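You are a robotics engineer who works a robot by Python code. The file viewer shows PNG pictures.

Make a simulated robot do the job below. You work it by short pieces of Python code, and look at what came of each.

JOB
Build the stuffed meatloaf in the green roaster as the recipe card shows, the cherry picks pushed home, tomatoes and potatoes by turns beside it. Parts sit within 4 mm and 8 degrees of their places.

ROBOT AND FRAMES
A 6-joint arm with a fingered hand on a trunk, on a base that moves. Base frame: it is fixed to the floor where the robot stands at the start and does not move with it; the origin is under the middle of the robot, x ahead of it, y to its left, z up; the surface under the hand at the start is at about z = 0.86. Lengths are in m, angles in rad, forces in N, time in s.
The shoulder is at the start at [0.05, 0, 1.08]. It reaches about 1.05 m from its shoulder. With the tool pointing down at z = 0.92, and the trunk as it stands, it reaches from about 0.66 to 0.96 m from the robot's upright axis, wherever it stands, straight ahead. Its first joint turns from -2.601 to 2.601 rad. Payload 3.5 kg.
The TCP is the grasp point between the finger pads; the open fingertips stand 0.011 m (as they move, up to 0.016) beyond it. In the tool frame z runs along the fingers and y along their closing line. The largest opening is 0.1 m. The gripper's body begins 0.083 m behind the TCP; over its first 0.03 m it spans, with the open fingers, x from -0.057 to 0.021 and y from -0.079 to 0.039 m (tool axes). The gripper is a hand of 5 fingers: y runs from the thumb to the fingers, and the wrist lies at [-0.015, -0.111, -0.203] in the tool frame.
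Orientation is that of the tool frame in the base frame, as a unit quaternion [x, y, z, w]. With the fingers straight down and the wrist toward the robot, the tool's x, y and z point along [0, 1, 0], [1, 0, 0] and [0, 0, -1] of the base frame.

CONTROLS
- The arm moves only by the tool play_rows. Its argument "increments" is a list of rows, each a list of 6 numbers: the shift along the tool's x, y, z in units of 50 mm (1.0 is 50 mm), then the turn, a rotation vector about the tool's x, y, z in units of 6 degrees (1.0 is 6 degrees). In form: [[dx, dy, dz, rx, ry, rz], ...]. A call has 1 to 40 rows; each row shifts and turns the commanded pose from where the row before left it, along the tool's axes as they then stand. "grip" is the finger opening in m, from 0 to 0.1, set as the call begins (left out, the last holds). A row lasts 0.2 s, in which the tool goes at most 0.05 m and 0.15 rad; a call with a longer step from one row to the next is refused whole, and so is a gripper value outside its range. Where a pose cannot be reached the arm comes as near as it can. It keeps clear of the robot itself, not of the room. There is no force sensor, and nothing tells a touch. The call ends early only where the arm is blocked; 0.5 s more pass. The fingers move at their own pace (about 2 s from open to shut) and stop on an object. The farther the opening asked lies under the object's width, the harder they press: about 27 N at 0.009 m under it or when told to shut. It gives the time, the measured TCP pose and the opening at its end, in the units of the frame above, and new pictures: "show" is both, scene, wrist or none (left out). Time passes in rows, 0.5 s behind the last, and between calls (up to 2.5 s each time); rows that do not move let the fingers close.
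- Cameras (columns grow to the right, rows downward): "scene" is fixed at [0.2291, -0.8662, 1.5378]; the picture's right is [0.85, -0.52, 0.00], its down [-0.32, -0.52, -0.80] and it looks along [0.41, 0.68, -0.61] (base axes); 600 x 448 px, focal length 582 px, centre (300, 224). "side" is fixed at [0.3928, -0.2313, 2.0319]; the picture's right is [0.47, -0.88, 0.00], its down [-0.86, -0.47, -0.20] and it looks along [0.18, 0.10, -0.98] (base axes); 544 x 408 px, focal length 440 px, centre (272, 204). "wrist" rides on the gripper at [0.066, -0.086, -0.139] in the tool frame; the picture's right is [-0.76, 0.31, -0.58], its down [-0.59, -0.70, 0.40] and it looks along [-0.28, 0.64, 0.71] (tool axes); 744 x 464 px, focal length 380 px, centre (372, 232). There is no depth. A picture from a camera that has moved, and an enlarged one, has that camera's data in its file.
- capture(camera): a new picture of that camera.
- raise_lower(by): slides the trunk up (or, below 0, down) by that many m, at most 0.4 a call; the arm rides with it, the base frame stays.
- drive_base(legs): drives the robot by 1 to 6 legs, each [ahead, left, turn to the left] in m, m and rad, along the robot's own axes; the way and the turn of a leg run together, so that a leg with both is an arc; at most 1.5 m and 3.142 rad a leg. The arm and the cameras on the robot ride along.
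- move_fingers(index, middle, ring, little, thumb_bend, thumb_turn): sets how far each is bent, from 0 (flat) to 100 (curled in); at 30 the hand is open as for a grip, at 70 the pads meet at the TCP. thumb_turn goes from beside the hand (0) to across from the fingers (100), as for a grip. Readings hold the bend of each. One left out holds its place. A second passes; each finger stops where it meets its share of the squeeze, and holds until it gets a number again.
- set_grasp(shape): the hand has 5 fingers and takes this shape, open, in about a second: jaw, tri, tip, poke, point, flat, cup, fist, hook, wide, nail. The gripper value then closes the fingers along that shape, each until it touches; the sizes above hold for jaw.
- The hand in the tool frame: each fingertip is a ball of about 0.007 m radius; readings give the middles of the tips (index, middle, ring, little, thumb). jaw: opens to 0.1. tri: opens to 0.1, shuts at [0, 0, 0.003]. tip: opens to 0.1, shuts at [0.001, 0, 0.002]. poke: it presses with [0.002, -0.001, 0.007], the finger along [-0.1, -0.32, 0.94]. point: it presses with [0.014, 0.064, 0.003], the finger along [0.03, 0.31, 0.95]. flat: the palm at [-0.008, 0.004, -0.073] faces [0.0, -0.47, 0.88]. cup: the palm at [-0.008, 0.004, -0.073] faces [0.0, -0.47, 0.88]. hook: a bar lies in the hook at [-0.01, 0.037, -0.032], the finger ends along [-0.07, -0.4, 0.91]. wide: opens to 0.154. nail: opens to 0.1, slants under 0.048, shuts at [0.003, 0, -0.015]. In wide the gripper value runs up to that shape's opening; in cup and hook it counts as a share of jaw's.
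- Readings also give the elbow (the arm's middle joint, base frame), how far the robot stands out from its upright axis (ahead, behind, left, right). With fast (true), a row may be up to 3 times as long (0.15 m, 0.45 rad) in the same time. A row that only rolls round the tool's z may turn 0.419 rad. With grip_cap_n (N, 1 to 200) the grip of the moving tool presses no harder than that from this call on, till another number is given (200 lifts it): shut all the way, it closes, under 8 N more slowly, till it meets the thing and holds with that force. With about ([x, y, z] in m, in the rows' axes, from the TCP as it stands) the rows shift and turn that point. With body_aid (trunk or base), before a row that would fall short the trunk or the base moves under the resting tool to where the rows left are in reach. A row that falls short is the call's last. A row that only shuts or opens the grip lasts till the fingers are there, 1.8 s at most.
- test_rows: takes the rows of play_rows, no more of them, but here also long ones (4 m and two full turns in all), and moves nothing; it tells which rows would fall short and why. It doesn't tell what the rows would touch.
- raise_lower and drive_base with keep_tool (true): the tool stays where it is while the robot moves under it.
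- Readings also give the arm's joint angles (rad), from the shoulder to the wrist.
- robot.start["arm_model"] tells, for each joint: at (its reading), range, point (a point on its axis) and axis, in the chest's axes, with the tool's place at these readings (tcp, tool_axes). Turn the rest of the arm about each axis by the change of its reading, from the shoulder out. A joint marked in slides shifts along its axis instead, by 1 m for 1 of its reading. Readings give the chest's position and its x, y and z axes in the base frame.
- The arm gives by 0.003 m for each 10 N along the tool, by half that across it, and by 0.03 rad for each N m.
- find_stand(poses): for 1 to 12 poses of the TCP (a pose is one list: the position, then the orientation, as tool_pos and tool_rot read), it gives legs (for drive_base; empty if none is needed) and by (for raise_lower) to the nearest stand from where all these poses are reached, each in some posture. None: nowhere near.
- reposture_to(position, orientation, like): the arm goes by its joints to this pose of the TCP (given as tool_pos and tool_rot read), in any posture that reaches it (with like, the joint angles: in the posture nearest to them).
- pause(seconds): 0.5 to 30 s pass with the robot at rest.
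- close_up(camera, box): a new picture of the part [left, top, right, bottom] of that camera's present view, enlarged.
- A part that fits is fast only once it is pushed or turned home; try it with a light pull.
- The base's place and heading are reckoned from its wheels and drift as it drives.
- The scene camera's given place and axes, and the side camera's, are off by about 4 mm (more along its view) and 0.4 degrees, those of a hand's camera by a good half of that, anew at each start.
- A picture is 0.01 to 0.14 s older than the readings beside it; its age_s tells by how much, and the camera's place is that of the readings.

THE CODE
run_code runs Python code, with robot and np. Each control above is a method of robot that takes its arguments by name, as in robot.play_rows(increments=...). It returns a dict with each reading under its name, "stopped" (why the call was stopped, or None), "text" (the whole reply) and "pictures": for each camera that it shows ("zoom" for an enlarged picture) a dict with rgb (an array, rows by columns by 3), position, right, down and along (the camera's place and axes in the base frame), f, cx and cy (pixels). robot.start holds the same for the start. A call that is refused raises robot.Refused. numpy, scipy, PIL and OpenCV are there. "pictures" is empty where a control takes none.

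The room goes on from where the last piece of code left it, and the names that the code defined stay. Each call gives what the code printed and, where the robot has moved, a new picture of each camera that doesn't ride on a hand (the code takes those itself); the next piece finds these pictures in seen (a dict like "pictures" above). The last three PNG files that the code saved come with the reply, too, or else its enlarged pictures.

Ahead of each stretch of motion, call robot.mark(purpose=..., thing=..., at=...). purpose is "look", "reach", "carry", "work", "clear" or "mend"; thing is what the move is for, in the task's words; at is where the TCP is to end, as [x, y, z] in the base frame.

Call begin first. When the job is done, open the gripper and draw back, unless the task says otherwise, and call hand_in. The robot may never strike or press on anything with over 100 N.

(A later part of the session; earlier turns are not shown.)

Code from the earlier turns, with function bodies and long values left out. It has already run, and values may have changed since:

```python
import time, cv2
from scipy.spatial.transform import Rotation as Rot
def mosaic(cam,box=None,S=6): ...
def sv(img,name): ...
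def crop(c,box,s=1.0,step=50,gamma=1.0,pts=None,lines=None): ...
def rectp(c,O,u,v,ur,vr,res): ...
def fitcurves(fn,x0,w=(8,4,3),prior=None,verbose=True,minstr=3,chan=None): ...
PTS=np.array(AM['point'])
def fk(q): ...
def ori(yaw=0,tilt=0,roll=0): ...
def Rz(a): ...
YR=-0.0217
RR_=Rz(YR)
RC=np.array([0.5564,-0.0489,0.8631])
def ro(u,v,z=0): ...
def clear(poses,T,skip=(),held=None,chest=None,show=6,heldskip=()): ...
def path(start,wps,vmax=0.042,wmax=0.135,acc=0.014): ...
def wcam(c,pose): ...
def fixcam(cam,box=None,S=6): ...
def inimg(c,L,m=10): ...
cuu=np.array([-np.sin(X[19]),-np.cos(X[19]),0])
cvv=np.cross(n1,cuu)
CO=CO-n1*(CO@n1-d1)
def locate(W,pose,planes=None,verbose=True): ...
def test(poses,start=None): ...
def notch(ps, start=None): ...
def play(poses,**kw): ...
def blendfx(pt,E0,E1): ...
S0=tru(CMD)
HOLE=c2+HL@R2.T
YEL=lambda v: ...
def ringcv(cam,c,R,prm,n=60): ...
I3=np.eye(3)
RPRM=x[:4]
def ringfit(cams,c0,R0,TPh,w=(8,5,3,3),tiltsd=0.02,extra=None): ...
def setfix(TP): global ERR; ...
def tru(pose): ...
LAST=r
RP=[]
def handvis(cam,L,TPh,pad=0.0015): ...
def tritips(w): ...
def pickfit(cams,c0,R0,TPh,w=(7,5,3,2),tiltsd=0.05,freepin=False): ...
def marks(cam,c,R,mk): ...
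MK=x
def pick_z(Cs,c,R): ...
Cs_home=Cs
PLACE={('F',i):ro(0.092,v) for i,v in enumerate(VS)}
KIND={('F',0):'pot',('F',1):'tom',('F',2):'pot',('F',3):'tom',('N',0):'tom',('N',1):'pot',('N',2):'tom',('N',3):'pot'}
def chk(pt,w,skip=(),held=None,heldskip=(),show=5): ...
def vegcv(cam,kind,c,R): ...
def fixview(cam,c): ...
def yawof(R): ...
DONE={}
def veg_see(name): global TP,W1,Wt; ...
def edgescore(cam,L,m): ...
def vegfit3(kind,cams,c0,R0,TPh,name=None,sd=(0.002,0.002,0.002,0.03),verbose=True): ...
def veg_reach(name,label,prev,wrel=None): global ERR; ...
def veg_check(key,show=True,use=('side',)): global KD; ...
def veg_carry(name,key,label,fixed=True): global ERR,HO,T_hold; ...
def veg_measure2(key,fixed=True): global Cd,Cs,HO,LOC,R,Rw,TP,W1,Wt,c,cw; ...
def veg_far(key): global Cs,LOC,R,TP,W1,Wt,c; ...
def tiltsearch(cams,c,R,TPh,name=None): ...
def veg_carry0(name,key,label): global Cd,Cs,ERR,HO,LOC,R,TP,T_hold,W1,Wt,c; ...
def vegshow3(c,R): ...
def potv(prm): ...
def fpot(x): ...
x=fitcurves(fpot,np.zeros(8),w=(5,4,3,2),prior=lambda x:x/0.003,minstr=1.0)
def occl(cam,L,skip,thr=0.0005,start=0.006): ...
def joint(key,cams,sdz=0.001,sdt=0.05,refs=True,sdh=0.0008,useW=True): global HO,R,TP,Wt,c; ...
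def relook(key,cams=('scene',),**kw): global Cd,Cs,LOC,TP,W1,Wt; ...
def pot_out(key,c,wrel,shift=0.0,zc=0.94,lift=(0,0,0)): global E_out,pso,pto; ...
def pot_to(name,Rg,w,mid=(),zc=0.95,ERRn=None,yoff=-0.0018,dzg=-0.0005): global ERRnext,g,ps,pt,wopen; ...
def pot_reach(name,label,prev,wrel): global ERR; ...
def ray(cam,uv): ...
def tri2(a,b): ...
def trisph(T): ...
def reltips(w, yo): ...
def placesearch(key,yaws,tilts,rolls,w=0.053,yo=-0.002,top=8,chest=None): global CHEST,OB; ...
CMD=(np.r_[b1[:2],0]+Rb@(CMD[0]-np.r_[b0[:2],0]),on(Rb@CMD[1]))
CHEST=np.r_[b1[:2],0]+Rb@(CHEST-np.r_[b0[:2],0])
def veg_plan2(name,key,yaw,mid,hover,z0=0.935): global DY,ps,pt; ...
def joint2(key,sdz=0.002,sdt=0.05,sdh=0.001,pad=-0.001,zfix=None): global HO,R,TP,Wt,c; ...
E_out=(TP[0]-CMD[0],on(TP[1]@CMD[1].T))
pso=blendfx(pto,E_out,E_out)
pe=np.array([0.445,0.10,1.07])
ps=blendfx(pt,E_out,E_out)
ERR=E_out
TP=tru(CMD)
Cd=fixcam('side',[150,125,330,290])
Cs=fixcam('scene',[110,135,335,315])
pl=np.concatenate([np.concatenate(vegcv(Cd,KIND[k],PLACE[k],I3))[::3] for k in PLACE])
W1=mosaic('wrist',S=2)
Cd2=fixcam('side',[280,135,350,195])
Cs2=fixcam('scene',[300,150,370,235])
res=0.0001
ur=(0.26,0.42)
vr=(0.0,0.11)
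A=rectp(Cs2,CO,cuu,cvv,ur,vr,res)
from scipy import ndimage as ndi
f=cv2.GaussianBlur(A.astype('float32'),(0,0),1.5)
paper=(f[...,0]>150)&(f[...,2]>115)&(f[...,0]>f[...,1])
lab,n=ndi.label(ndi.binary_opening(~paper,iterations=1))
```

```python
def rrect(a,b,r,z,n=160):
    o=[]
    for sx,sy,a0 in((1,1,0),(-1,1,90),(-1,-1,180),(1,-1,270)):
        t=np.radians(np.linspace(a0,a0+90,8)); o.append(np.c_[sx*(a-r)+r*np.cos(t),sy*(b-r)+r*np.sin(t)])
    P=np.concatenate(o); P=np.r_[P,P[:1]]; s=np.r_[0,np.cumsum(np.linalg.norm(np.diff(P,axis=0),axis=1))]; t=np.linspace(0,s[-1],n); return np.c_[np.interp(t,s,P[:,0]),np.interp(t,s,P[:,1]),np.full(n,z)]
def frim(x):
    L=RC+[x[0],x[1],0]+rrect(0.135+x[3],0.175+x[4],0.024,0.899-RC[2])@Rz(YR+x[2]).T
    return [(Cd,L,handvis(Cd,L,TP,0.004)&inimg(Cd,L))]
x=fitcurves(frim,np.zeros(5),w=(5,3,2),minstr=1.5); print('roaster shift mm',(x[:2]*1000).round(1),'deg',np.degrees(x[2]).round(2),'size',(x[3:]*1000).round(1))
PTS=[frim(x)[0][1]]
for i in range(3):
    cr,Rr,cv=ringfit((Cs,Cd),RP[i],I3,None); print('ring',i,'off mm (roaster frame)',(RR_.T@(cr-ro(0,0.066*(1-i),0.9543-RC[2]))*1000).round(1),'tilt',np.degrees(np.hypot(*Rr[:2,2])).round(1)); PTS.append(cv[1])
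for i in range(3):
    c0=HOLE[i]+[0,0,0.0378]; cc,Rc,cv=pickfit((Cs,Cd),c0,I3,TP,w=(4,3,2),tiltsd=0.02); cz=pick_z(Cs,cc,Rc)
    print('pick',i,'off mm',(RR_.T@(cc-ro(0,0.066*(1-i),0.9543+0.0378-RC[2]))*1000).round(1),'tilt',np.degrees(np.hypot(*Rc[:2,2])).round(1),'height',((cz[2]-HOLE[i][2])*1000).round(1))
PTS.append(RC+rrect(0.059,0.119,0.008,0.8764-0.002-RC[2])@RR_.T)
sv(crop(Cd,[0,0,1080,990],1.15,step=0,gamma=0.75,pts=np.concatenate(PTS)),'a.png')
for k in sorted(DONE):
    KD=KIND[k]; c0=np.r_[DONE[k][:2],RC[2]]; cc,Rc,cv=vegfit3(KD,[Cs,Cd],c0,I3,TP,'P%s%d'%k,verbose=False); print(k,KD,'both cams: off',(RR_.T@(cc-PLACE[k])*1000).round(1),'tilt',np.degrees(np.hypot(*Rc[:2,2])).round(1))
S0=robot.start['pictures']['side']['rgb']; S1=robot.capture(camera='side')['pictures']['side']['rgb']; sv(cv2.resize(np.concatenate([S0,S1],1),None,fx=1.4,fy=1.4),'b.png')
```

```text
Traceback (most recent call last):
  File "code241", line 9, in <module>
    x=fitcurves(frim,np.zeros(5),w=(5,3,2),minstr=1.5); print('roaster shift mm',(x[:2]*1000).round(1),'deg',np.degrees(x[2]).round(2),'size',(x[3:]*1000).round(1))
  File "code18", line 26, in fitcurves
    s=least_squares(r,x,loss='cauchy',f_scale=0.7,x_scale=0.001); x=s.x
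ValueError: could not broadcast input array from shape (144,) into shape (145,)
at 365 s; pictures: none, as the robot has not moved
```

```python
L0=RC+rrect(0.135,0.175,0.024,0.899-RC[2])@RR_.T; M0=handvis(Cd,L0,TP,0.004)&inimg(Cd,L0)
def frim(x): return [(Cd,RC+[x[0],x[1],0]+rrect(0.135+x[3],0.175+x[4],0.024,0.899-RC[2])@Rz(YR+x[2]).T,M0)]
x=fitcurves(frim,np.zeros(5),w=(5,3,2),minstr=1.5); print('roaster shift mm',(x[:2]*1000).round(1),'deg',np.degrees(x[2]).round(2),'size',(x[3:]*1000).round(1))
PTS=[frim(x)[0][1]]
for i in range(3):
    cr,Rr,cv=ringfit((Cs,Cd),RP[i],I3,None); print('ring',i,'off mm (roaster frame)',(RR_.T@(cr-ro(0,0.066*(1-i),0.9543-RC[2]))*1000).round(1),'tilt',np.degrees(np.hypot(*Rr[:2,2])).round(1)); PTS.append(cv[1])
for i in range(3):
    c0=HOLE[i]+[0,0,0.0378]; cz=pick_z(Cs,c0,I3); print('pick',i,'hole off mm',(RR_.T@(HOLE[i]-ro(0,0.066*(1-i),0.9543-RC[2]))*1000).round(1),'height',((cz[2]-HOLE[i][2])*1000).round(1))
PTS.append(RC+rrect(0.059,0.119,0.008,0.8764-0.002-RC[2])@RR_.T)
sv(crop(Cd,[0,0,1080,990],1.15,step=0,gamma=0.75,pts=np.concatenate(PTS)),'a.png')
sv(crop(Cs,[400,60,880,520],2.2,step=0,gamma=0.75,pts=np.concatenate([np.concatenate(marks(Cs,HOLE[i]+[0,0,0.0378],I3,MK)) for i in range(3)])[::2]),'c.png')
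for k in sorted(DONE):
    KD=KIND[k]; c0=np.r_[DONE[k][:2],RC[2]]; cc,Rc,cv=vegfit3(KD,[Cs,Cd],c0,I3,TP,'P%s%d'%k,verbose=False); print(k,KD,'both cams: off',(RR_.T@(cc-PLACE[k])*1000).round(1),'tilt',np.degrees(np.hypot(*Rc[:2,2])).round(1))
S0=robot.start['pictures']['side']['rgb']; S1=robot.capture(camera='side')['pictures']['side']['rgb']; sv(cv2.resize(np.concatenate([S0,S1],1),None,fx=1.4,fy=1.4),'b.png')
```

```text
fit [0.     0.     0.0001 0.0003 0.0003] n 145 med 0.03
roaster shift mm [0. 0.] deg 0.01 size [0.3 0.3]
fit [-0.0007 -0.0001 -0.0005 -0.0001 -0.0012] n 8 med 0.1
ring 0 off mm (roaster frame) [-1.9 -0.8 -0.5] tilt 0.1
fit [-0.0004 -0.0001 -0.0003  0.0001 -0.0007] n 8 med 0.08
ring 1 off mm (roaster frame) [-0.9 -1.2 -0.3] tilt 0.0
fit [-0.0003 -0.0001 -0.0002 -0.0005 -0.0001] n 15 med 0.21
ring 2 off mm (roaster frame) [-1.  -1.8 -0.2] tilt 0.0
pick 0 hole off mm [-0.9 -0.9  0.1] height 37.8
pick 1 hole off mm [-0.4 -0.9  0. ] height 37.9
pick 2 hole off mm [ 0.  -0.9 -0. ] height 37.9
('F', 0) pot both cams: off [-0.2 -0.8 -0.1] tilt 0.0
('F', 1) tom both cams: off [ 0.5  0.3 -0.3] tilt 0.7
('F', 2) pot both cams: off [ 0.7  0.3 -0. ] tilt 0.2
('F', 3) tom both cams: off [ 0.7 -0.  -0.7] tilt 0.1
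('N', 0) tom both cams: off [-0.5 -1.6 -0.3] tilt 0.9
('N', 1) pot both cams: off [-0.1 -0.3 -0. ] tilt 0.2
('N', 2) tom both cams: off [-0.1 -0.6 -0.4] tilt 0.6
('N', 3) pot both cams: off [-0.2  0.4  0. ] tilt 0.2
at 365 s; pictures: a.png, c.png, b.png
```

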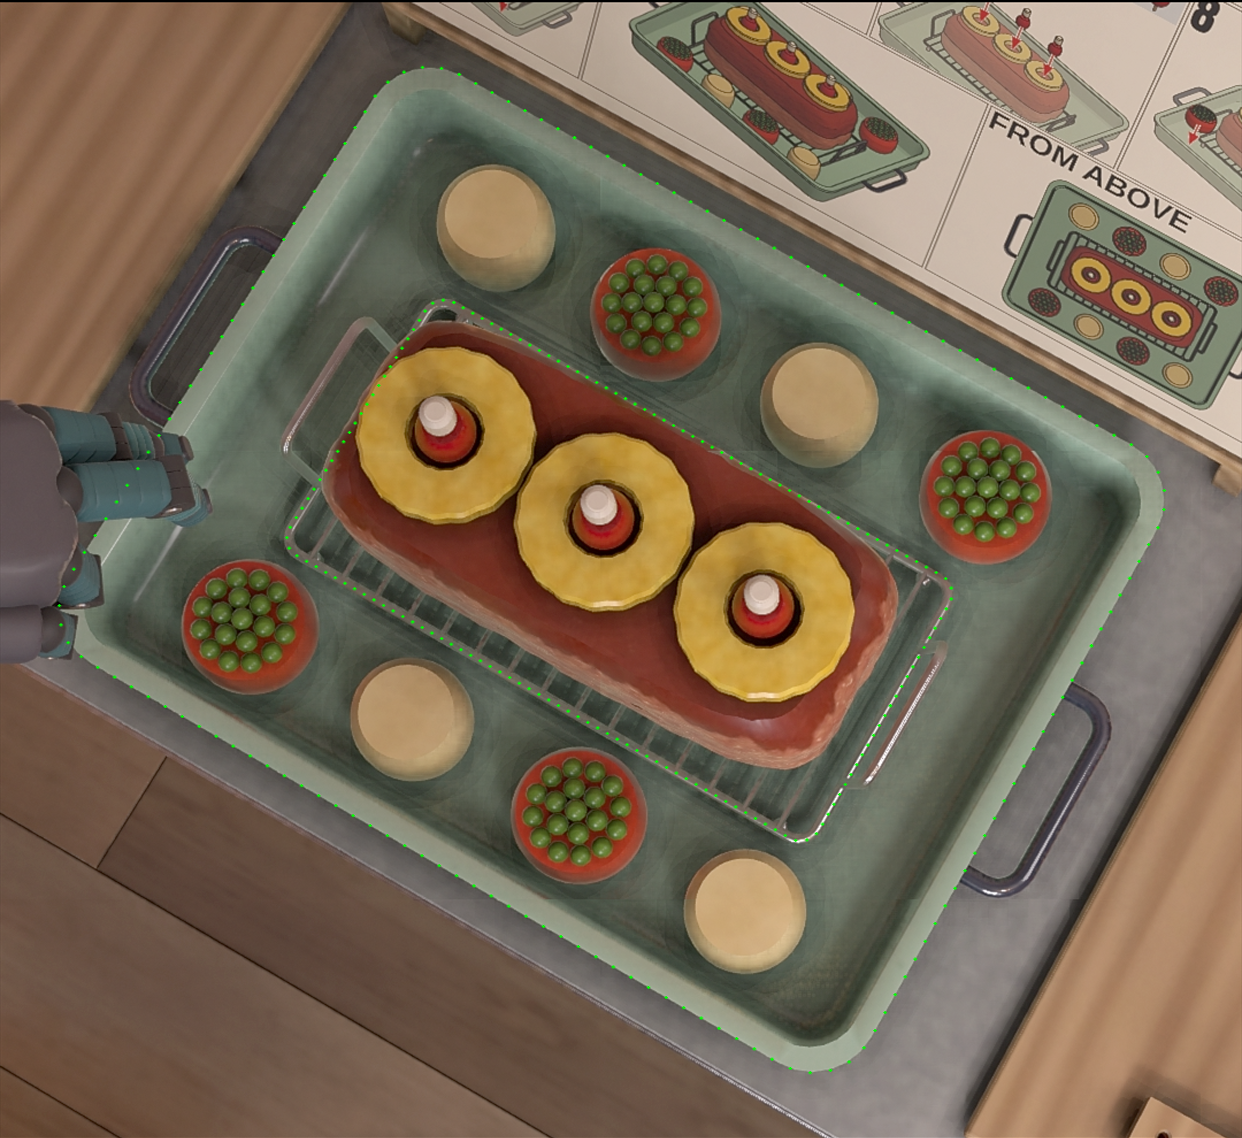

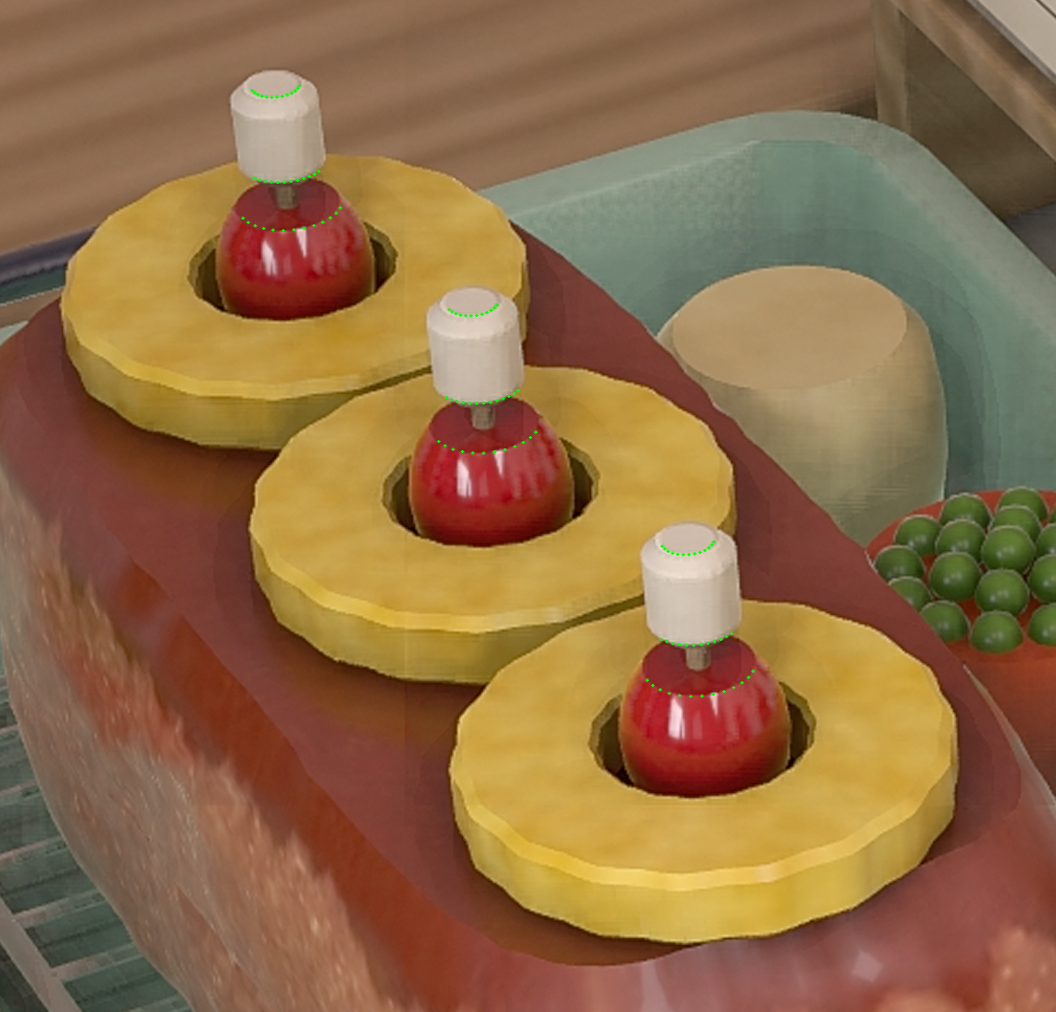

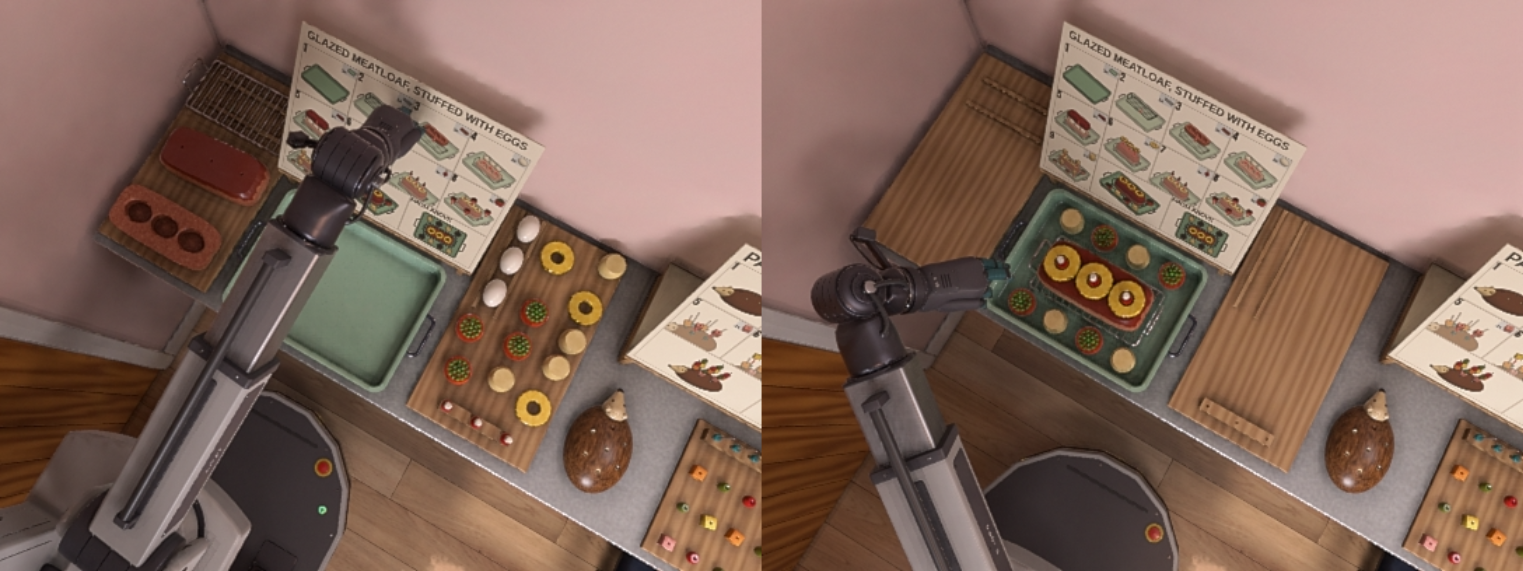

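```python
import os,glob
print(os.getcwd()); fs=sorted(glob.glob('*.png')); print(len(fs),fs[:8],fs[-12:])
for n in('Cs_home','Cb','SC4','SD4'):
    v=globals()[n]; print(n,v['rgb'].shape)
sv(cv2.resize(Cs_home['rgb'],None,fx=1.8,fy=1.8),'a.png')
```

```text
/workdir/runs/start0
4 ['a.png', 'b.png', 'c.png', 'w.png'] ['a.png', 'b.png', 'c.png', 'w.png']
Cs_home (432, 576, 3)
Cb (360, 480, 3)
SC4 (840, 840, 3)
SD4 (540, 720, 3)
at 365 s; pictures: a.png
```

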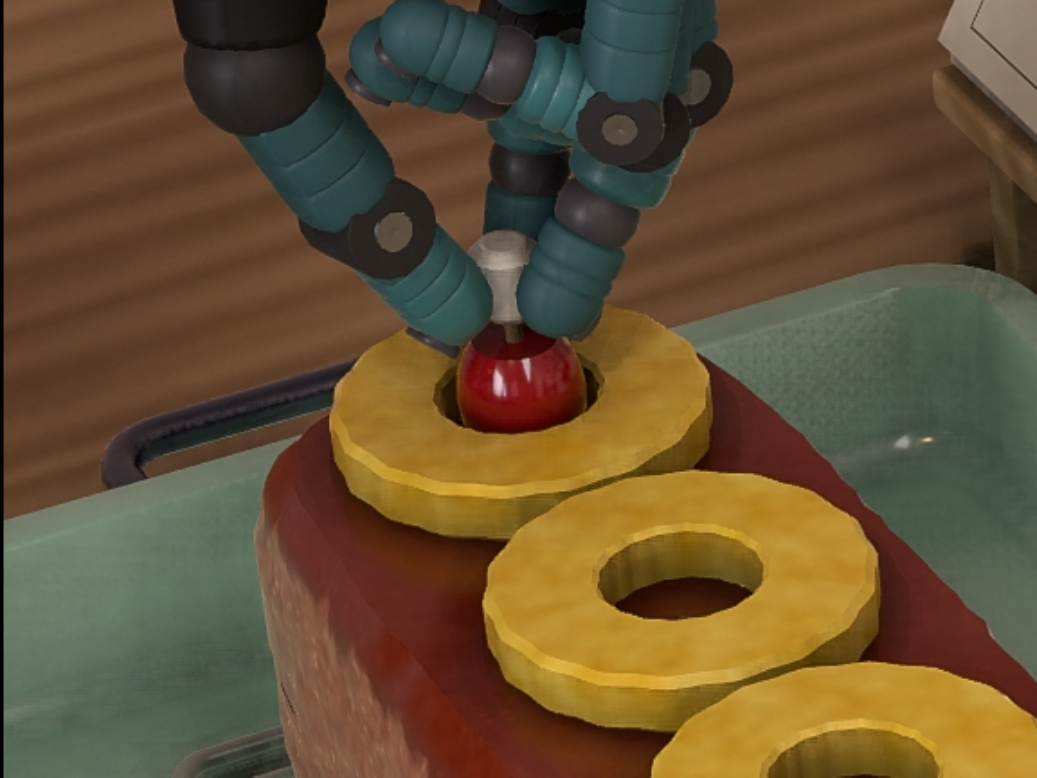

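```python
TP=locate(W1,tru(CMD)); setfix(TP); print(ERR[0],np.degrees(Rot.from_matrix(ERR[1]).as_rotvec()))
Rg=ori(-35,0,0); pk=HOLE[0]+[0,0,0.0378]; g=(pk-Rg@np.array([-0.0003,-0.001,-0.0015]),Rg)
pt=path(TP,[(g[0]+[0,0,0.04],Rg,0.03),(g[0],Rg,0,0.016)],acc=0.012); chk(pt[2:],0.036,show=6); print(clear(pt[-4:],tritips(0.07),show=3))
ERR_K=(ERR[0]*0.5+np.array([0.001,-0.0015,0.0018])*0.5,ERR[1]); ps=blendfx(pt,ERR,ERR_K); print(notch(ps),test(ps),len(ps))
```

```text
located n 131 med px 0.03 true-pose mm [-0.5  1.5  0.2] deg [-0.18  0.43 -0.71]
[ 0.00134953 -0.00117495  0.00128454] [-0.25068887 -0.14611486 -0.25862913]
rows 6 | pickP0 11.5 (th@7); ringP0 13.5 (mf@9); ringP1 18.8 (mf@9); loafTP 24.6 (mf@9); pickP1 31.8 (lf@9); eggP0 49.0 (mf@9)
ringP0 16.1 (th@3); ringP1 18.4 (mf@3); loafTP 24.6 (mf@3)
Traceback (most recent call last):
  File "code75", line 5, in q67
    for p,R in ps: q=ik(p,R,CHEST,q); Q.append(q)
                     ~~^^^^^^^^^^^^^
  File "code24", line 19, in ik
    s=least_squares(r,q[IDX].copy(),method='lm'); q[IDX]=s.x
  File "code24", line 18, in r
    q[IDX]=x; pp,RR=fk(q); return np.r_[pp+chest-p,0.2*Rot.from_matrix(RR@R.T).as_rotvec()]
                    ~~^^^
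  File "code24", line 12, in fk
    Ri=Rot.from_rotvec(a*d).as_matrix(); t=t+R@(PTS[i]-Ri@PTS[i]); R=R@Ri
                                                       ~~^~~~~~~
ValueError: matmul: Input operand 1 has a mismatch in its core dimension 0, with gufunc signature (n?,k),(k,m?)->(n?,m?) (size 160 is different from 3)
at 365 s; pictures: none, as the robot has not moved
```

```python
am=robot.start['arm_model']
PTS=np.array(am['point']); print((fk(np.array(LAST['joint angles']))[0]+CHEST-CMD[0]).round(4))
print(notch(ps),test(ps),len(ps))
robot.mark(purpose='reach',thing='left cherry pick: to check it with a light pull',at=[float(v) for v in g[0]])
play(ps,grip=0.034,grip_cap_n=8); ERR=ERR_K
W1=mosaic('wrist',S=2); TP=locate(W1,tru(CMD)); Wt=wcam(W1,TP); T=np.array(LAST['fingertips'])
print('pick in tool',(TP[1].T@(pk-TP[0])).round(4),'tips mid',((T[0]+T[1])/4+T[4]/2).round(4))
sv(crop(Wt,[500,420,900,820],2.4,step=0,gamma=0.7,pts=np.concatenate(marks(Wt,pk,I3,MK))),'a.png')
Cs=fixview('scene',pk-[0,0,0.035]); Cs_rest=Cs; sv(crop(Cs,[120,40,460,380],2.6,step=0,gamma=0.7,pts=np.concatenate(marks(Cs,pk,I3,MK))),'b.png')
```

```text
[ 0.0013 -0.0045  0.004 ]
(np.float64(0.181), 0) ([], 'every row is in reach') 8
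t 367.2 stopped None | read [0.5571 0.0102 0.9902] read-cmd mm [ 0.3 -7.   1.1] deg [-0.14 -0.35 -0.33] | w 0.0336 tri bend [57.0, 58.0, 94.0, 96.0, 55.0, 100.0]
  q [-0.592, 1.77, 0.0, 0.096, -0.595, -1.515, 1.162] chest [-0.0621, -0.2533, 1.0794] base [-0.0621, -0.2513, 0.001]
  tips [[0.0096, 0.0223, 0.0038], [-0.0089, 0.0222, 0.0039], [-0.0235, -0.017, -0.0413], [-0.0332, -0.0163, -0.0489], [-0.0001, -0.0269, 0.0036]]
located n 121 med px 0.04 true-pose mm [ 0.7 -0.7 -1.4] deg [ 0.17 -0.09 -0.1 ]
pick in tool [-0.0002 -0.002  -0.0029] tips mid [ 0.0001 -0.0023  0.0037]
at 367 s; pictures: scene, side, a.png, b.png
```

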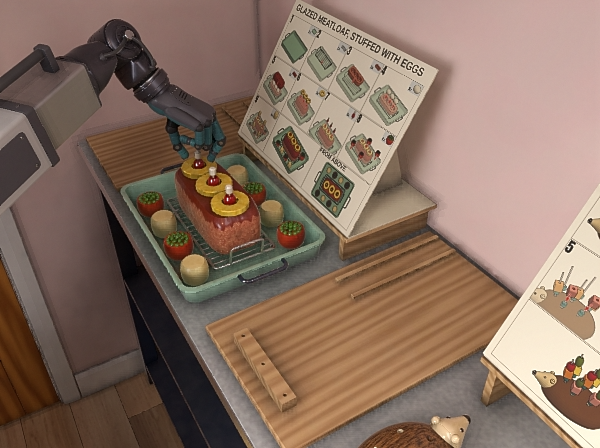

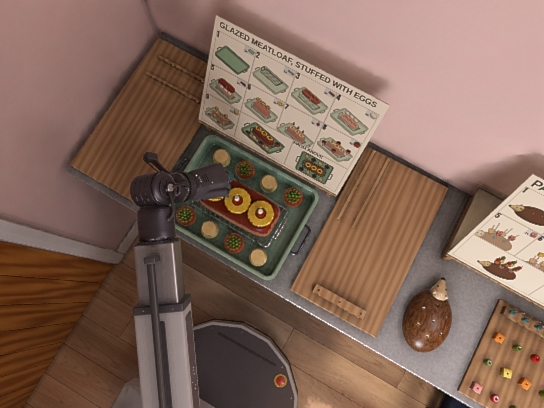

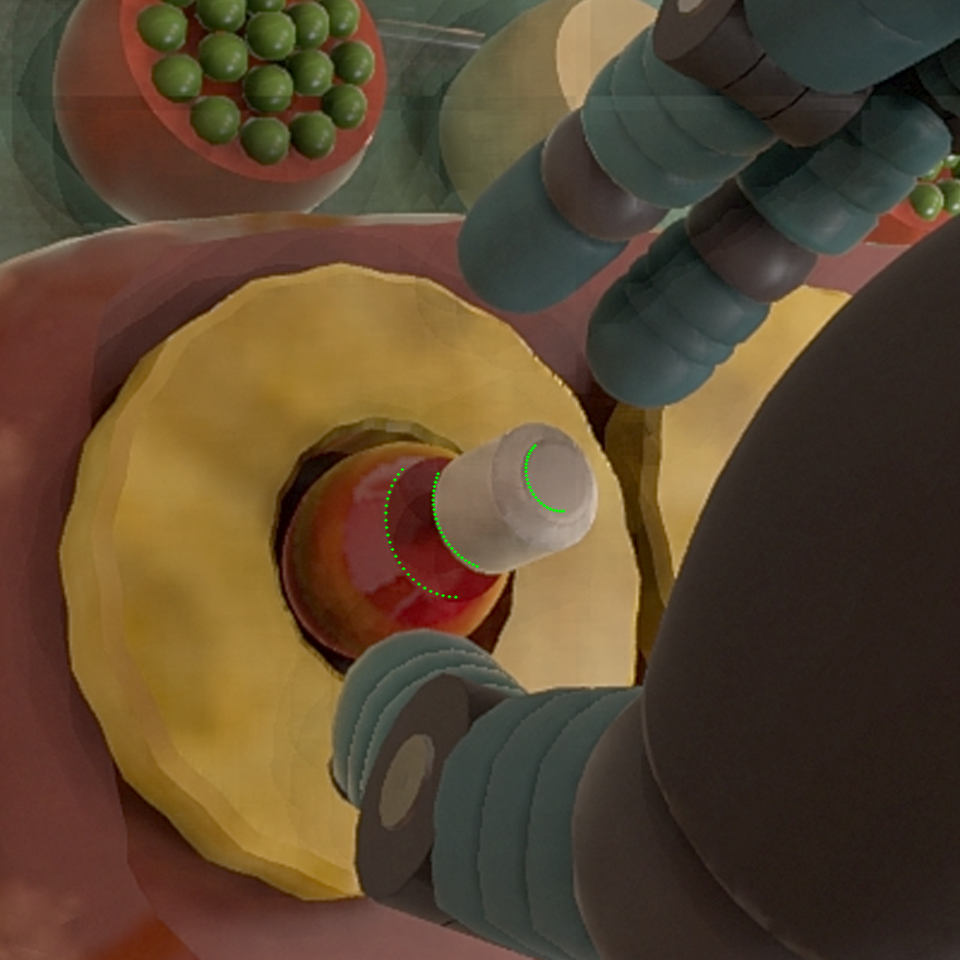

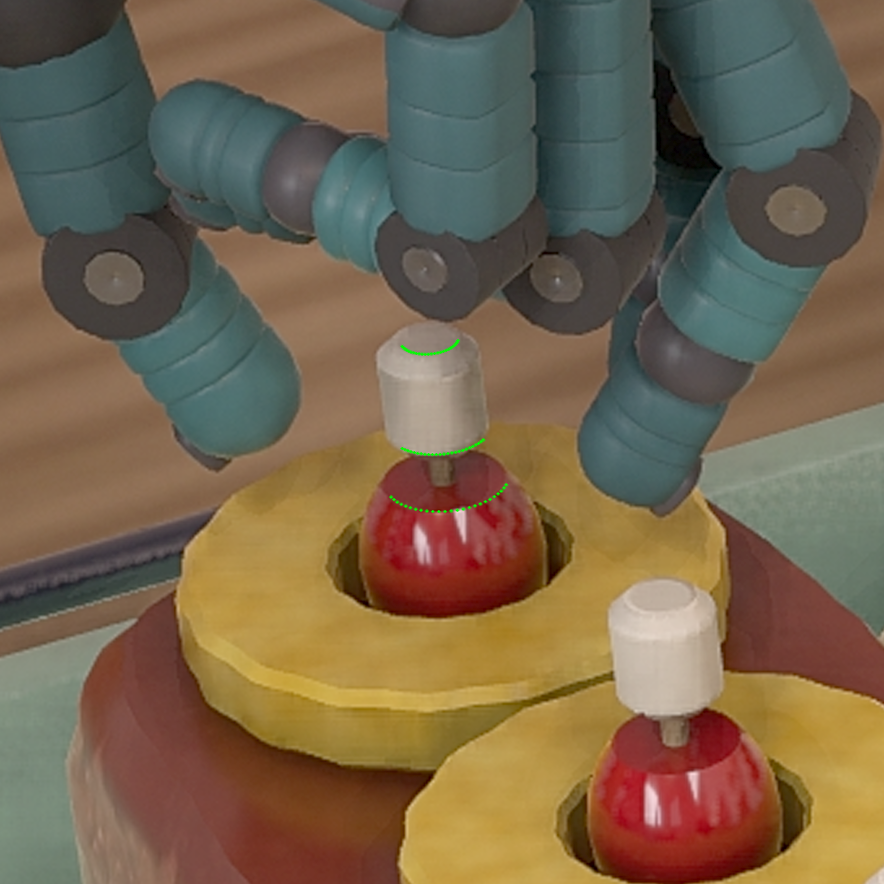

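```python
robot.mark(purpose='work',thing='left cherry pick: check with a light pull',at=[float(v) for v in TP[0]+[0,0,0.004]])
setfix(TP); a=(CMD[0]+TP[1]@[0,-0.0024,0],CMD[1]); play([a]*7,grip=0.0,grip_cap_n=2)
W1=mosaic('wrist',S=2); TP=locate(W1,tru(CMD)); Wt=wcam(W1,TP); zt=TP[0][2]; T=np.array(LAST['fingertips'])
print('pick in tool',(TP[1].T@(pk-TP[0])).round(4))
sv(crop(Wt,[550,470,850,770],3,step=0,gamma=0.7,pts=np.concatenate(marks(Wt,pk,I3,MK))),'a.png')
Cs=fixview('scene',pk-[0,0,0.035]); sv(crop(Cs,[120,40,460,380],2.6,step=0,gamma=0.7,pts=np.concatenate(marks(Cs,pk,I3,MK))),'b.png')
```

```text
t 369.1 stopped None | read [0.5566 0.0127 0.9906] read-cmd mm [ 1.8 -5.9  1.5] deg [-0.14 -0.35 -0.33] | w 0.0105 tri bend [71.0, 70.0, 94.0, 97.0, 66.0, 100.0]
  q [-0.593, 1.77, 0.0, 0.096, -0.597, -1.517, 1.164] chest [-0.0621, -0.2533, 1.0794] base [-0.0621, -0.2513, 0.003]
  tips [[0.0084, 0.0083, 0.002], [-0.0079, 0.0079, 0.0031], [-0.0244, -0.0175, -0.0425], [-0.0333, -0.0163, -0.0507], [0.0001, -0.0129, 0.0026]]
located n 121 med px 0.04 true-pose mm [ 0.4 -0.  -0.3] deg [0.   0.   0.01]
pick in tool [-0.0004  0.     -0.0032]
at 369 s; pictures: scene, side, a.png, b.png
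```

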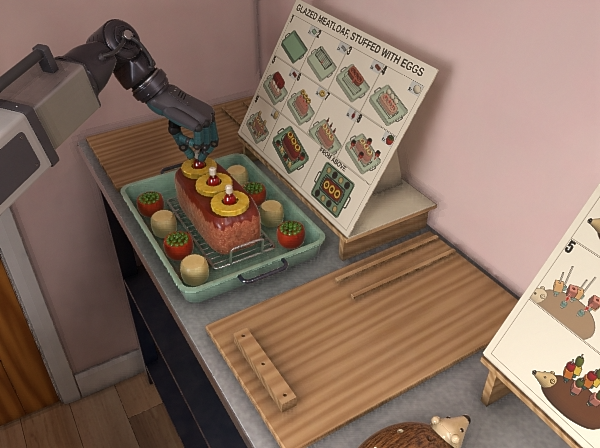

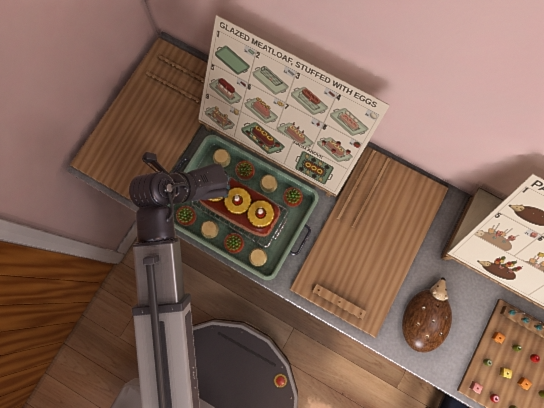

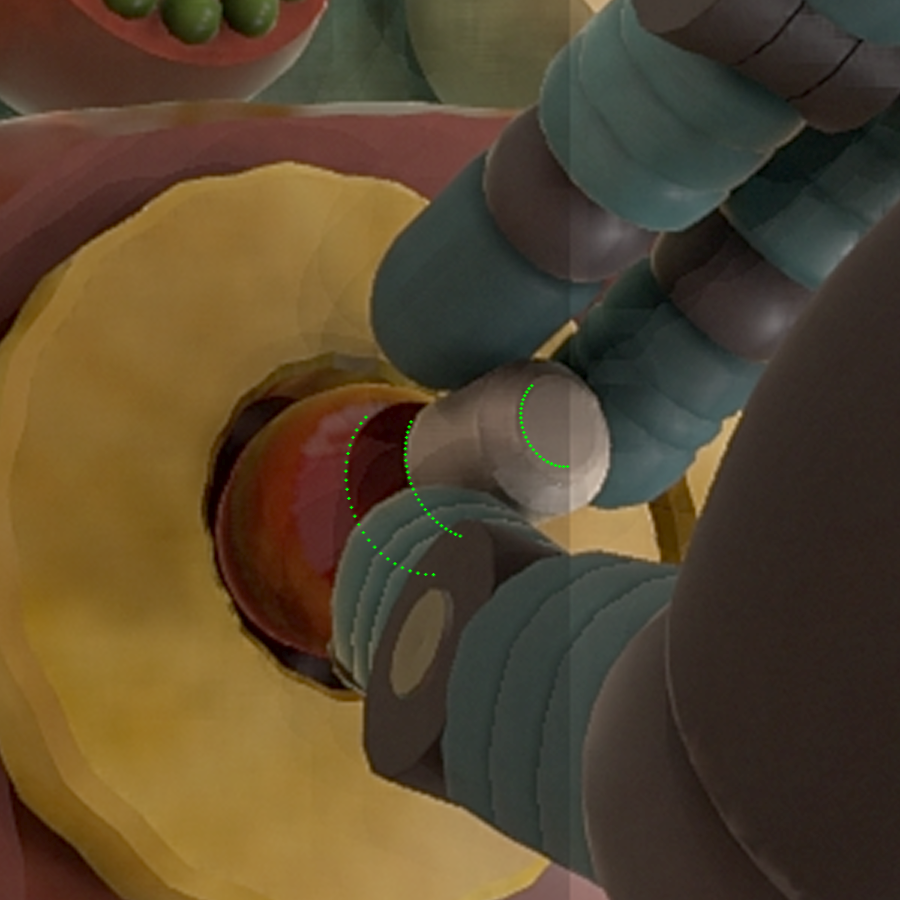

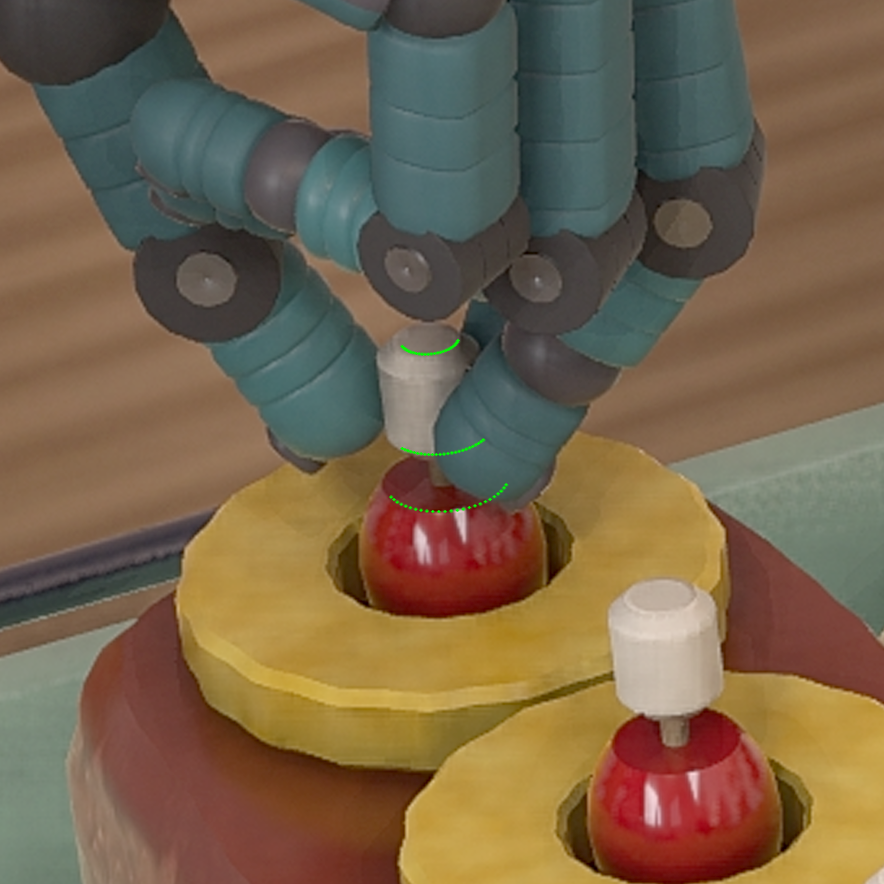

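```python
p0,R0=CMD; play([(p0+[0,0,h],R0) for h in(0.0003,0.0012,0.0026,0.004)])
W1=mosaic('wrist',S=2); TP=locate(W1,tru(CMD)); Wt=wcam(W1,TP); Cs=fixview('scene',pk-[0,0,0.035])
def shift_of(A,B,box):
    l,t,r,b=box; m=cv2.matchTemplate(cv2.resize(B[t-12:b+12,l-12:r+12],None,fx=4,fy=4,interpolation=cv2.INTER_CUBIC),cv2.resize(A[t:b,l:r],None,fx=4,fy=4,interpolation=cv2.INTER_CUBIC),cv2.TM_CCOEFF_NORMED); j=np.unravel_index(m.argmax(),m.shape); return (j[1]/4-12,j[0]/4-12,round(float(m.max()),2))
print('hand rose',(TP[0][2]-zt)*1000,'cherry px',shift_of(Cs_rest['rgb'],Cs['rgb'],(262,238,300,262)),'ring px',shift_of(Cs_rest['rgb'],Cs['rgb'],(195,285,300,340)),'px/mm',Cs['f']/np.linalg.norm(pk-Cs['pos'])/1000*0.87)
sv(crop(Wt,[550,470,850,770],3,step=0,gamma=0.7,pts=np.concatenate(marks(Wt,pk,I3,MK))),'a.png'); sv(crop(Cs,[120,40,460,380],2.6,step=0,gamma=0.7,pts=np.concatenate(marks(Cs,pk,I3,MK))),'b.png')
```

```text
t 370.3 stopped None | read [0.556  0.0137 0.9948] read-cmd mm [ 1.2 -4.9  1.7] deg [-0.14 -0.35 -0.33] | w 0.0036 tri bend [70.0, 69.0, 96.0, 99.0, 66.0, 100.0]
  q [-0.595, 1.777, 0.0, 0.096, -0.597, -1.524, 1.161] chest [-0.062, -0.2533, 1.0794] base [-0.0621, -0.2513, 0.003]
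  tips [[0.0092, 0.0075, 0.0016], [-0.008, 0.0077, 0.0049], [-0.0224, -0.0176, -0.0455], [-0.0318, -0.0157, -0.0533], [0.0, -0.0151, 0.0033]]
located n 124 med px 0.04 true-pose mm [ 0.3 -0.1  0.3] deg [-0.01  0.01  0.01]
hand rose 4.581366310342783 cherry px (np.float64(-0.5), np.float64(0.25), 0.98) ring px (np.float64(-0.5), np.float64(0.25), 0.99) px/mm 2.8015752418654207
at 370 s; pictures: scene, side, a.png, b.png
```

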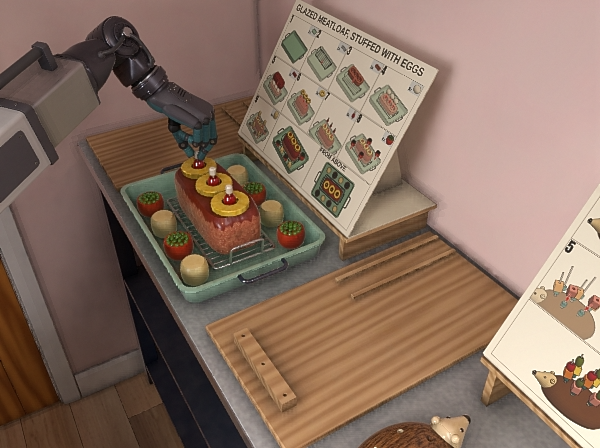

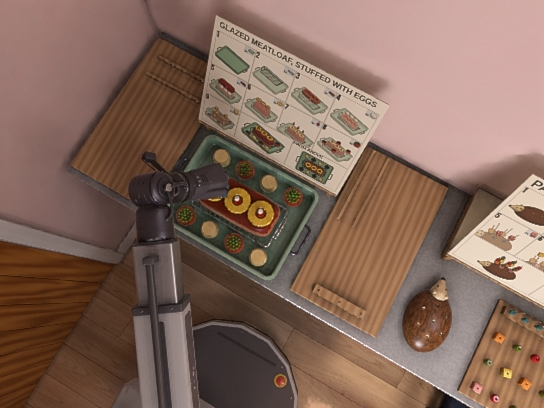

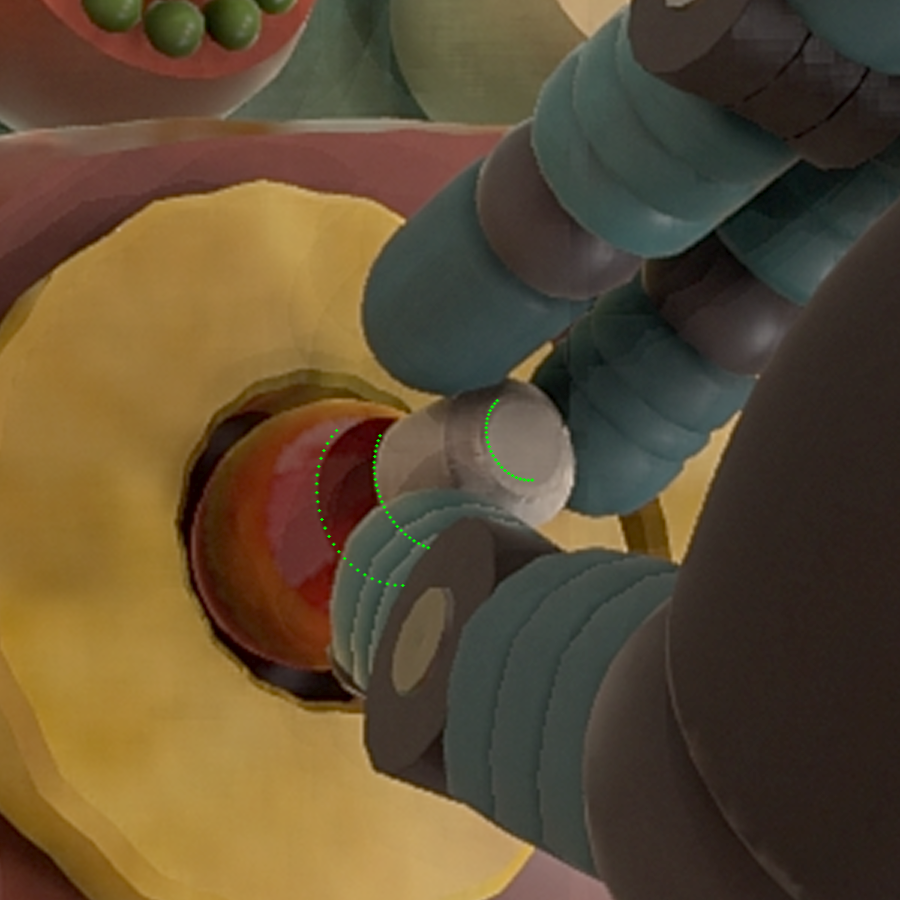

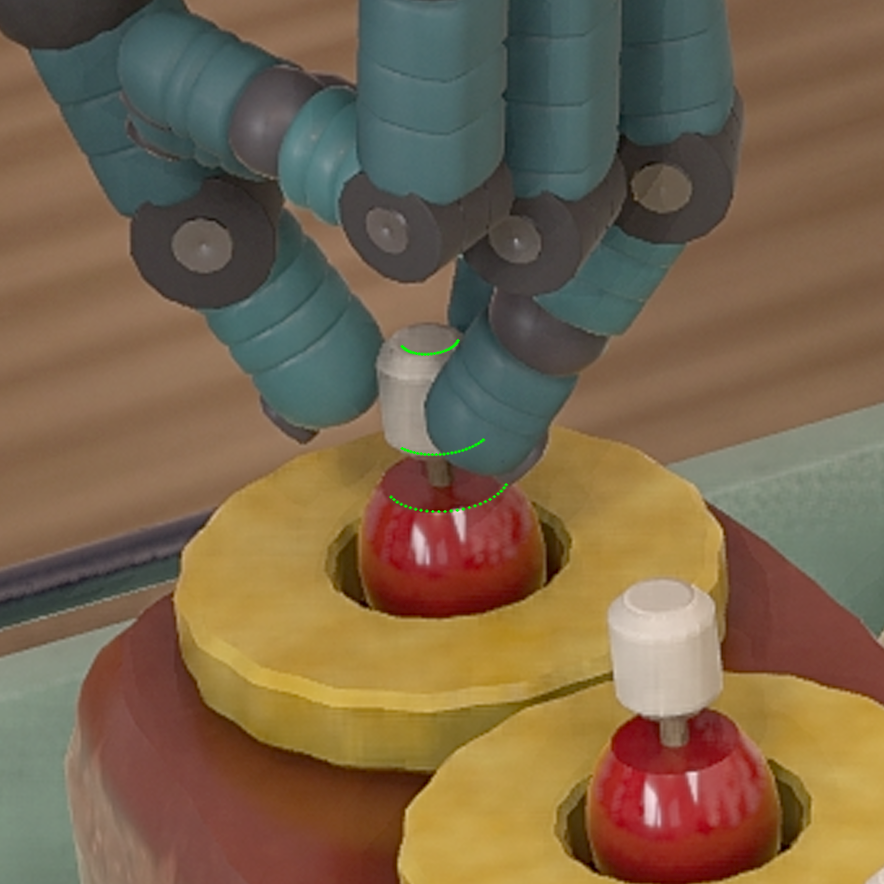

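```python
W6=mosaic('wrist',[330,290,410,350],S=6); Cs=fixview('scene',pk-[0,0,0.035]); Cd=fixview('side',pk-[0,0,0.02])
for nme,box in(('cap top',(266,165,292,186)),('cap body',(268,188,282,214)),('cherry',(262,238,300,262)),('ring',(195,285,300,340)),('mid pick',(352,262,400,318))): print(nme,shift_of(Cs_rest['rgb'],Cs['rgb'],box))
sv(np.concatenate([crop(Cs_rest,[225,140,345,290],5,step=0,gamma=0.7),crop(Cs,[225,140,345,290],5,step=0,gamma=0.7)],1),'b.png'); sv(crop(W6,[0,0,480,360],2.2,step=0,gamma=0.6),'a.png')
print('pick in tool',(TP[1].T@(pk-TP[0])).round(4))
```

```text
cap top (np.float64(-0.75), np.float64(0.0), 0.8)
cap body (np.float64(-2.5), np.float64(-1.0), 0.88)
cherry (np.float64(-0.5), np.float64(0.25), 0.98)
ring (np.float64(-0.5), np.float64(0.25), 0.99)
mid pick (np.float64(-0.25), np.float64(0.0), 0.99)
pick in tool [-0.0003  0.0001  0.0014]
at 370 s; pictures: b.png, a.png
```

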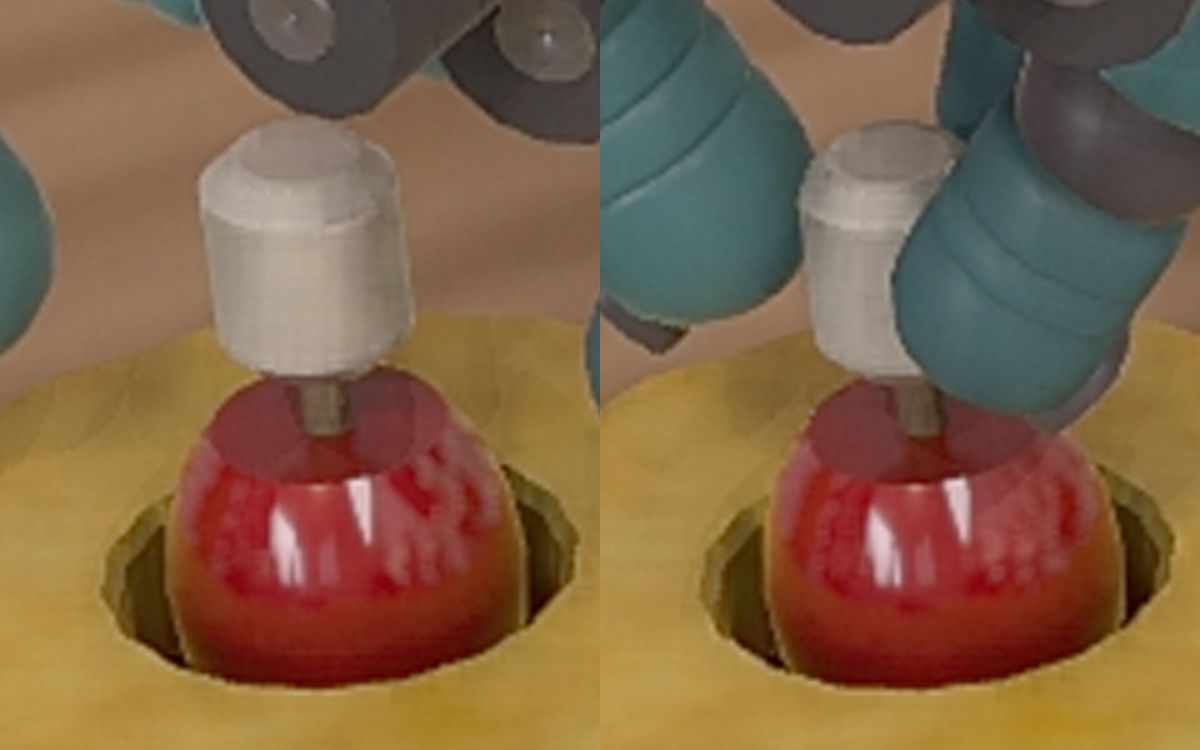

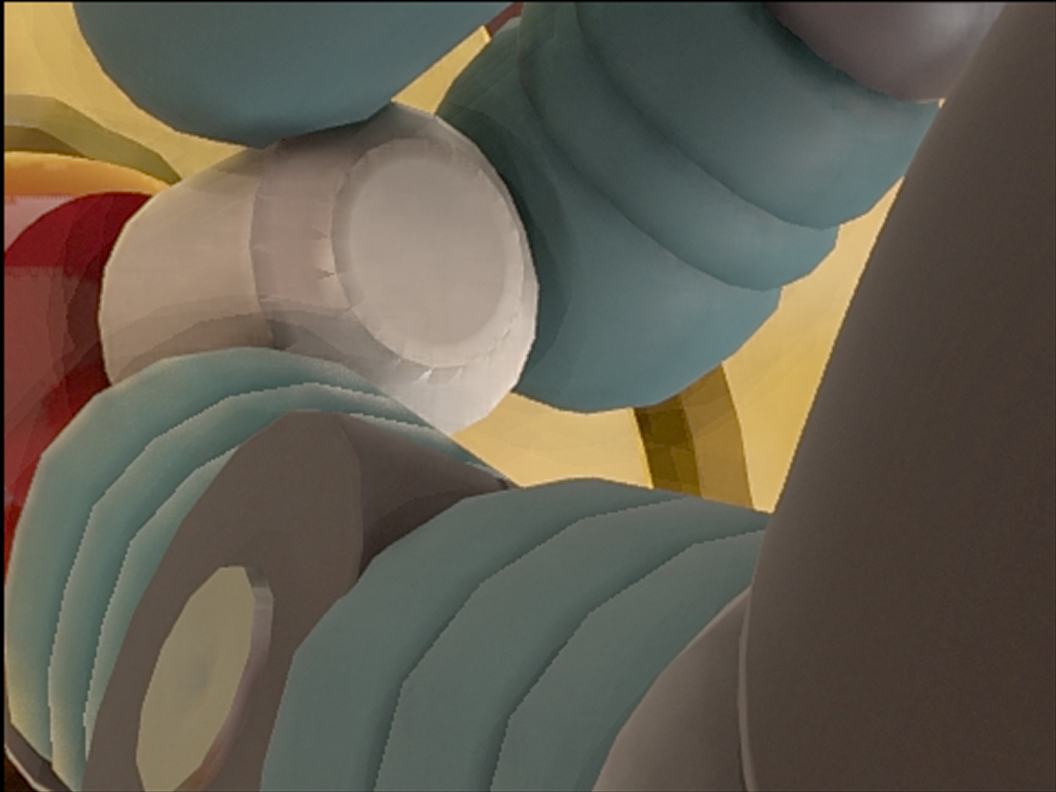

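```python
setfix(TP); pe=np.array([0.445,0.10,1.08])
pt=[TP]+path(TP,[(TP[0]+[0,0,0.045],TP[1],0.03,0.025),(pe,ori(-42,3,0),0)],acc=0.012); chk(pt[1:],0.05,show=4); print(clear(pt,tritips(0.1),show=3))
ps=blendfx(pt,ERR,ERR); print(notch(ps),test(ps))
robot.mark(purpose='clear',thing='left cherry pick: let go and draw back from the roaster',at=[float(v) for v in pe])
play(ps,grip=0.1,grip_cap_n=200); TP=tru(CMD)
for k in sorted(DONE): veg_check(k,False)
Cd=fixcam('side',[150,125,330,290]); Cs=fixcam('scene',[110,135,335,315])
for i in range(3):
    MSr=lambda cam,L:occl(cam,L,('ringP%d'%i,'loafTP','ringP0','ringP1','ringP2'))
    ms=[MSr(cam,ringcv(cam,RP[i],I3,RPRM)[0]) for cam in(Cd,)]
    x=fitcurves(lambda x:[(Cd,ringcv(Cd,RP[i]+[x[0],x[1],0],I3,RPRM)[0],ms[0])],np.zeros(2),w=(5,3,2),minstr=2,chan=YEL,verbose=False)
    cz=pick_z(Cs,HOLE[i]+[0,0,0.0378],I3)
    print('ring',i,'off mm',(RR_.T@(RP[i]+[x[0],x[1],0]-ro(0,0.066*(1-i),0.9543-RC[2]))*1000).round(1),int(ms[0].sum()),'| pick height',((cz[2]-HOLE[i][2])*1000).round(1))
sv(crop(Cs,[0,0,1350,1080],0.9,step=0,gamma=0.75),'b.png'); sv(crop(Cd,[0,0,1080,990],1.0,step=0,gamma=0.75,pts=np.concatenate([ringcv(Cd,ro(0,0.066*(1-i),0.9543-RC[2]),I3,RPRM)[0] for i in range(3)])),'a.png')
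```

```text
rows 9 | pickP0 20.9 (mf@0); ringP0 30.1 (mf@0); ringP1 32.9 (mf@0); pickP1 34.3 (mf@0)
ringP1 23.4 (mf@0); ringP0 28.4 (mf@0); loafTP 28.7 (mf@0)
(np.float64(0.179), 9) ([], 'every row is in reach')
t 374.7 stopped None | read [0.4436 0.0977 1.0812] read-cmd mm [ 0.8 -4.4  1.6] deg [ 0.05 -0.19 -0.04] | w 0.0983 tri bend [30.0, 30.0, 94.0, 96.0, 26.0, 98.0]
  q [-0.852, 1.932, 0.0, 0.094, -0.668, -1.824, 1.391] chest [-0.0624, -0.2531, 1.0794] base [-0.0621, -0.2513, 0.003]
  tips [[0.0089, 0.0563, -0.001], [-0.0094, 0.0578, 0.0033], [-0.0236, -0.0169, -0.0409], [-0.0325, -0.0155, -0.0497], [-0.0002, -0.0586, 0.0015]]
('F', 0) pot off place mm [-0.2 -0.8  0. ] [148]
('F', 1) tom off place mm [0.2 0.  0. ] [147]
('F', 2) pot off place mm [0.7 0.3 0. ] [148]
('F', 3) tom off place mm [ 0.5 -0.  -0. ] [147]
('N', 0) tom off place mm [-0.5 -2.   0. ] [147]
('N', 1) pot off place mm [-0.1 -0.4 -0. ] [148]
('N', 2) tom off place mm [-0.2 -0.9  0. ] [148]
('N', 3) pot off place mm [-0.2  0.4  0. ] [148]
ring 0 off mm [-1.3 -0.9  0. ] 80 | pick height 37.8
ring 1 off mm [-1.3 -0.9  0. ] 80 | pick height 37.8
ring 2 off mm [-1.2 -1.9  0. ] 80 | pick height 37.9
at 375 s; pictures: scene, side, b.png, a.png
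```

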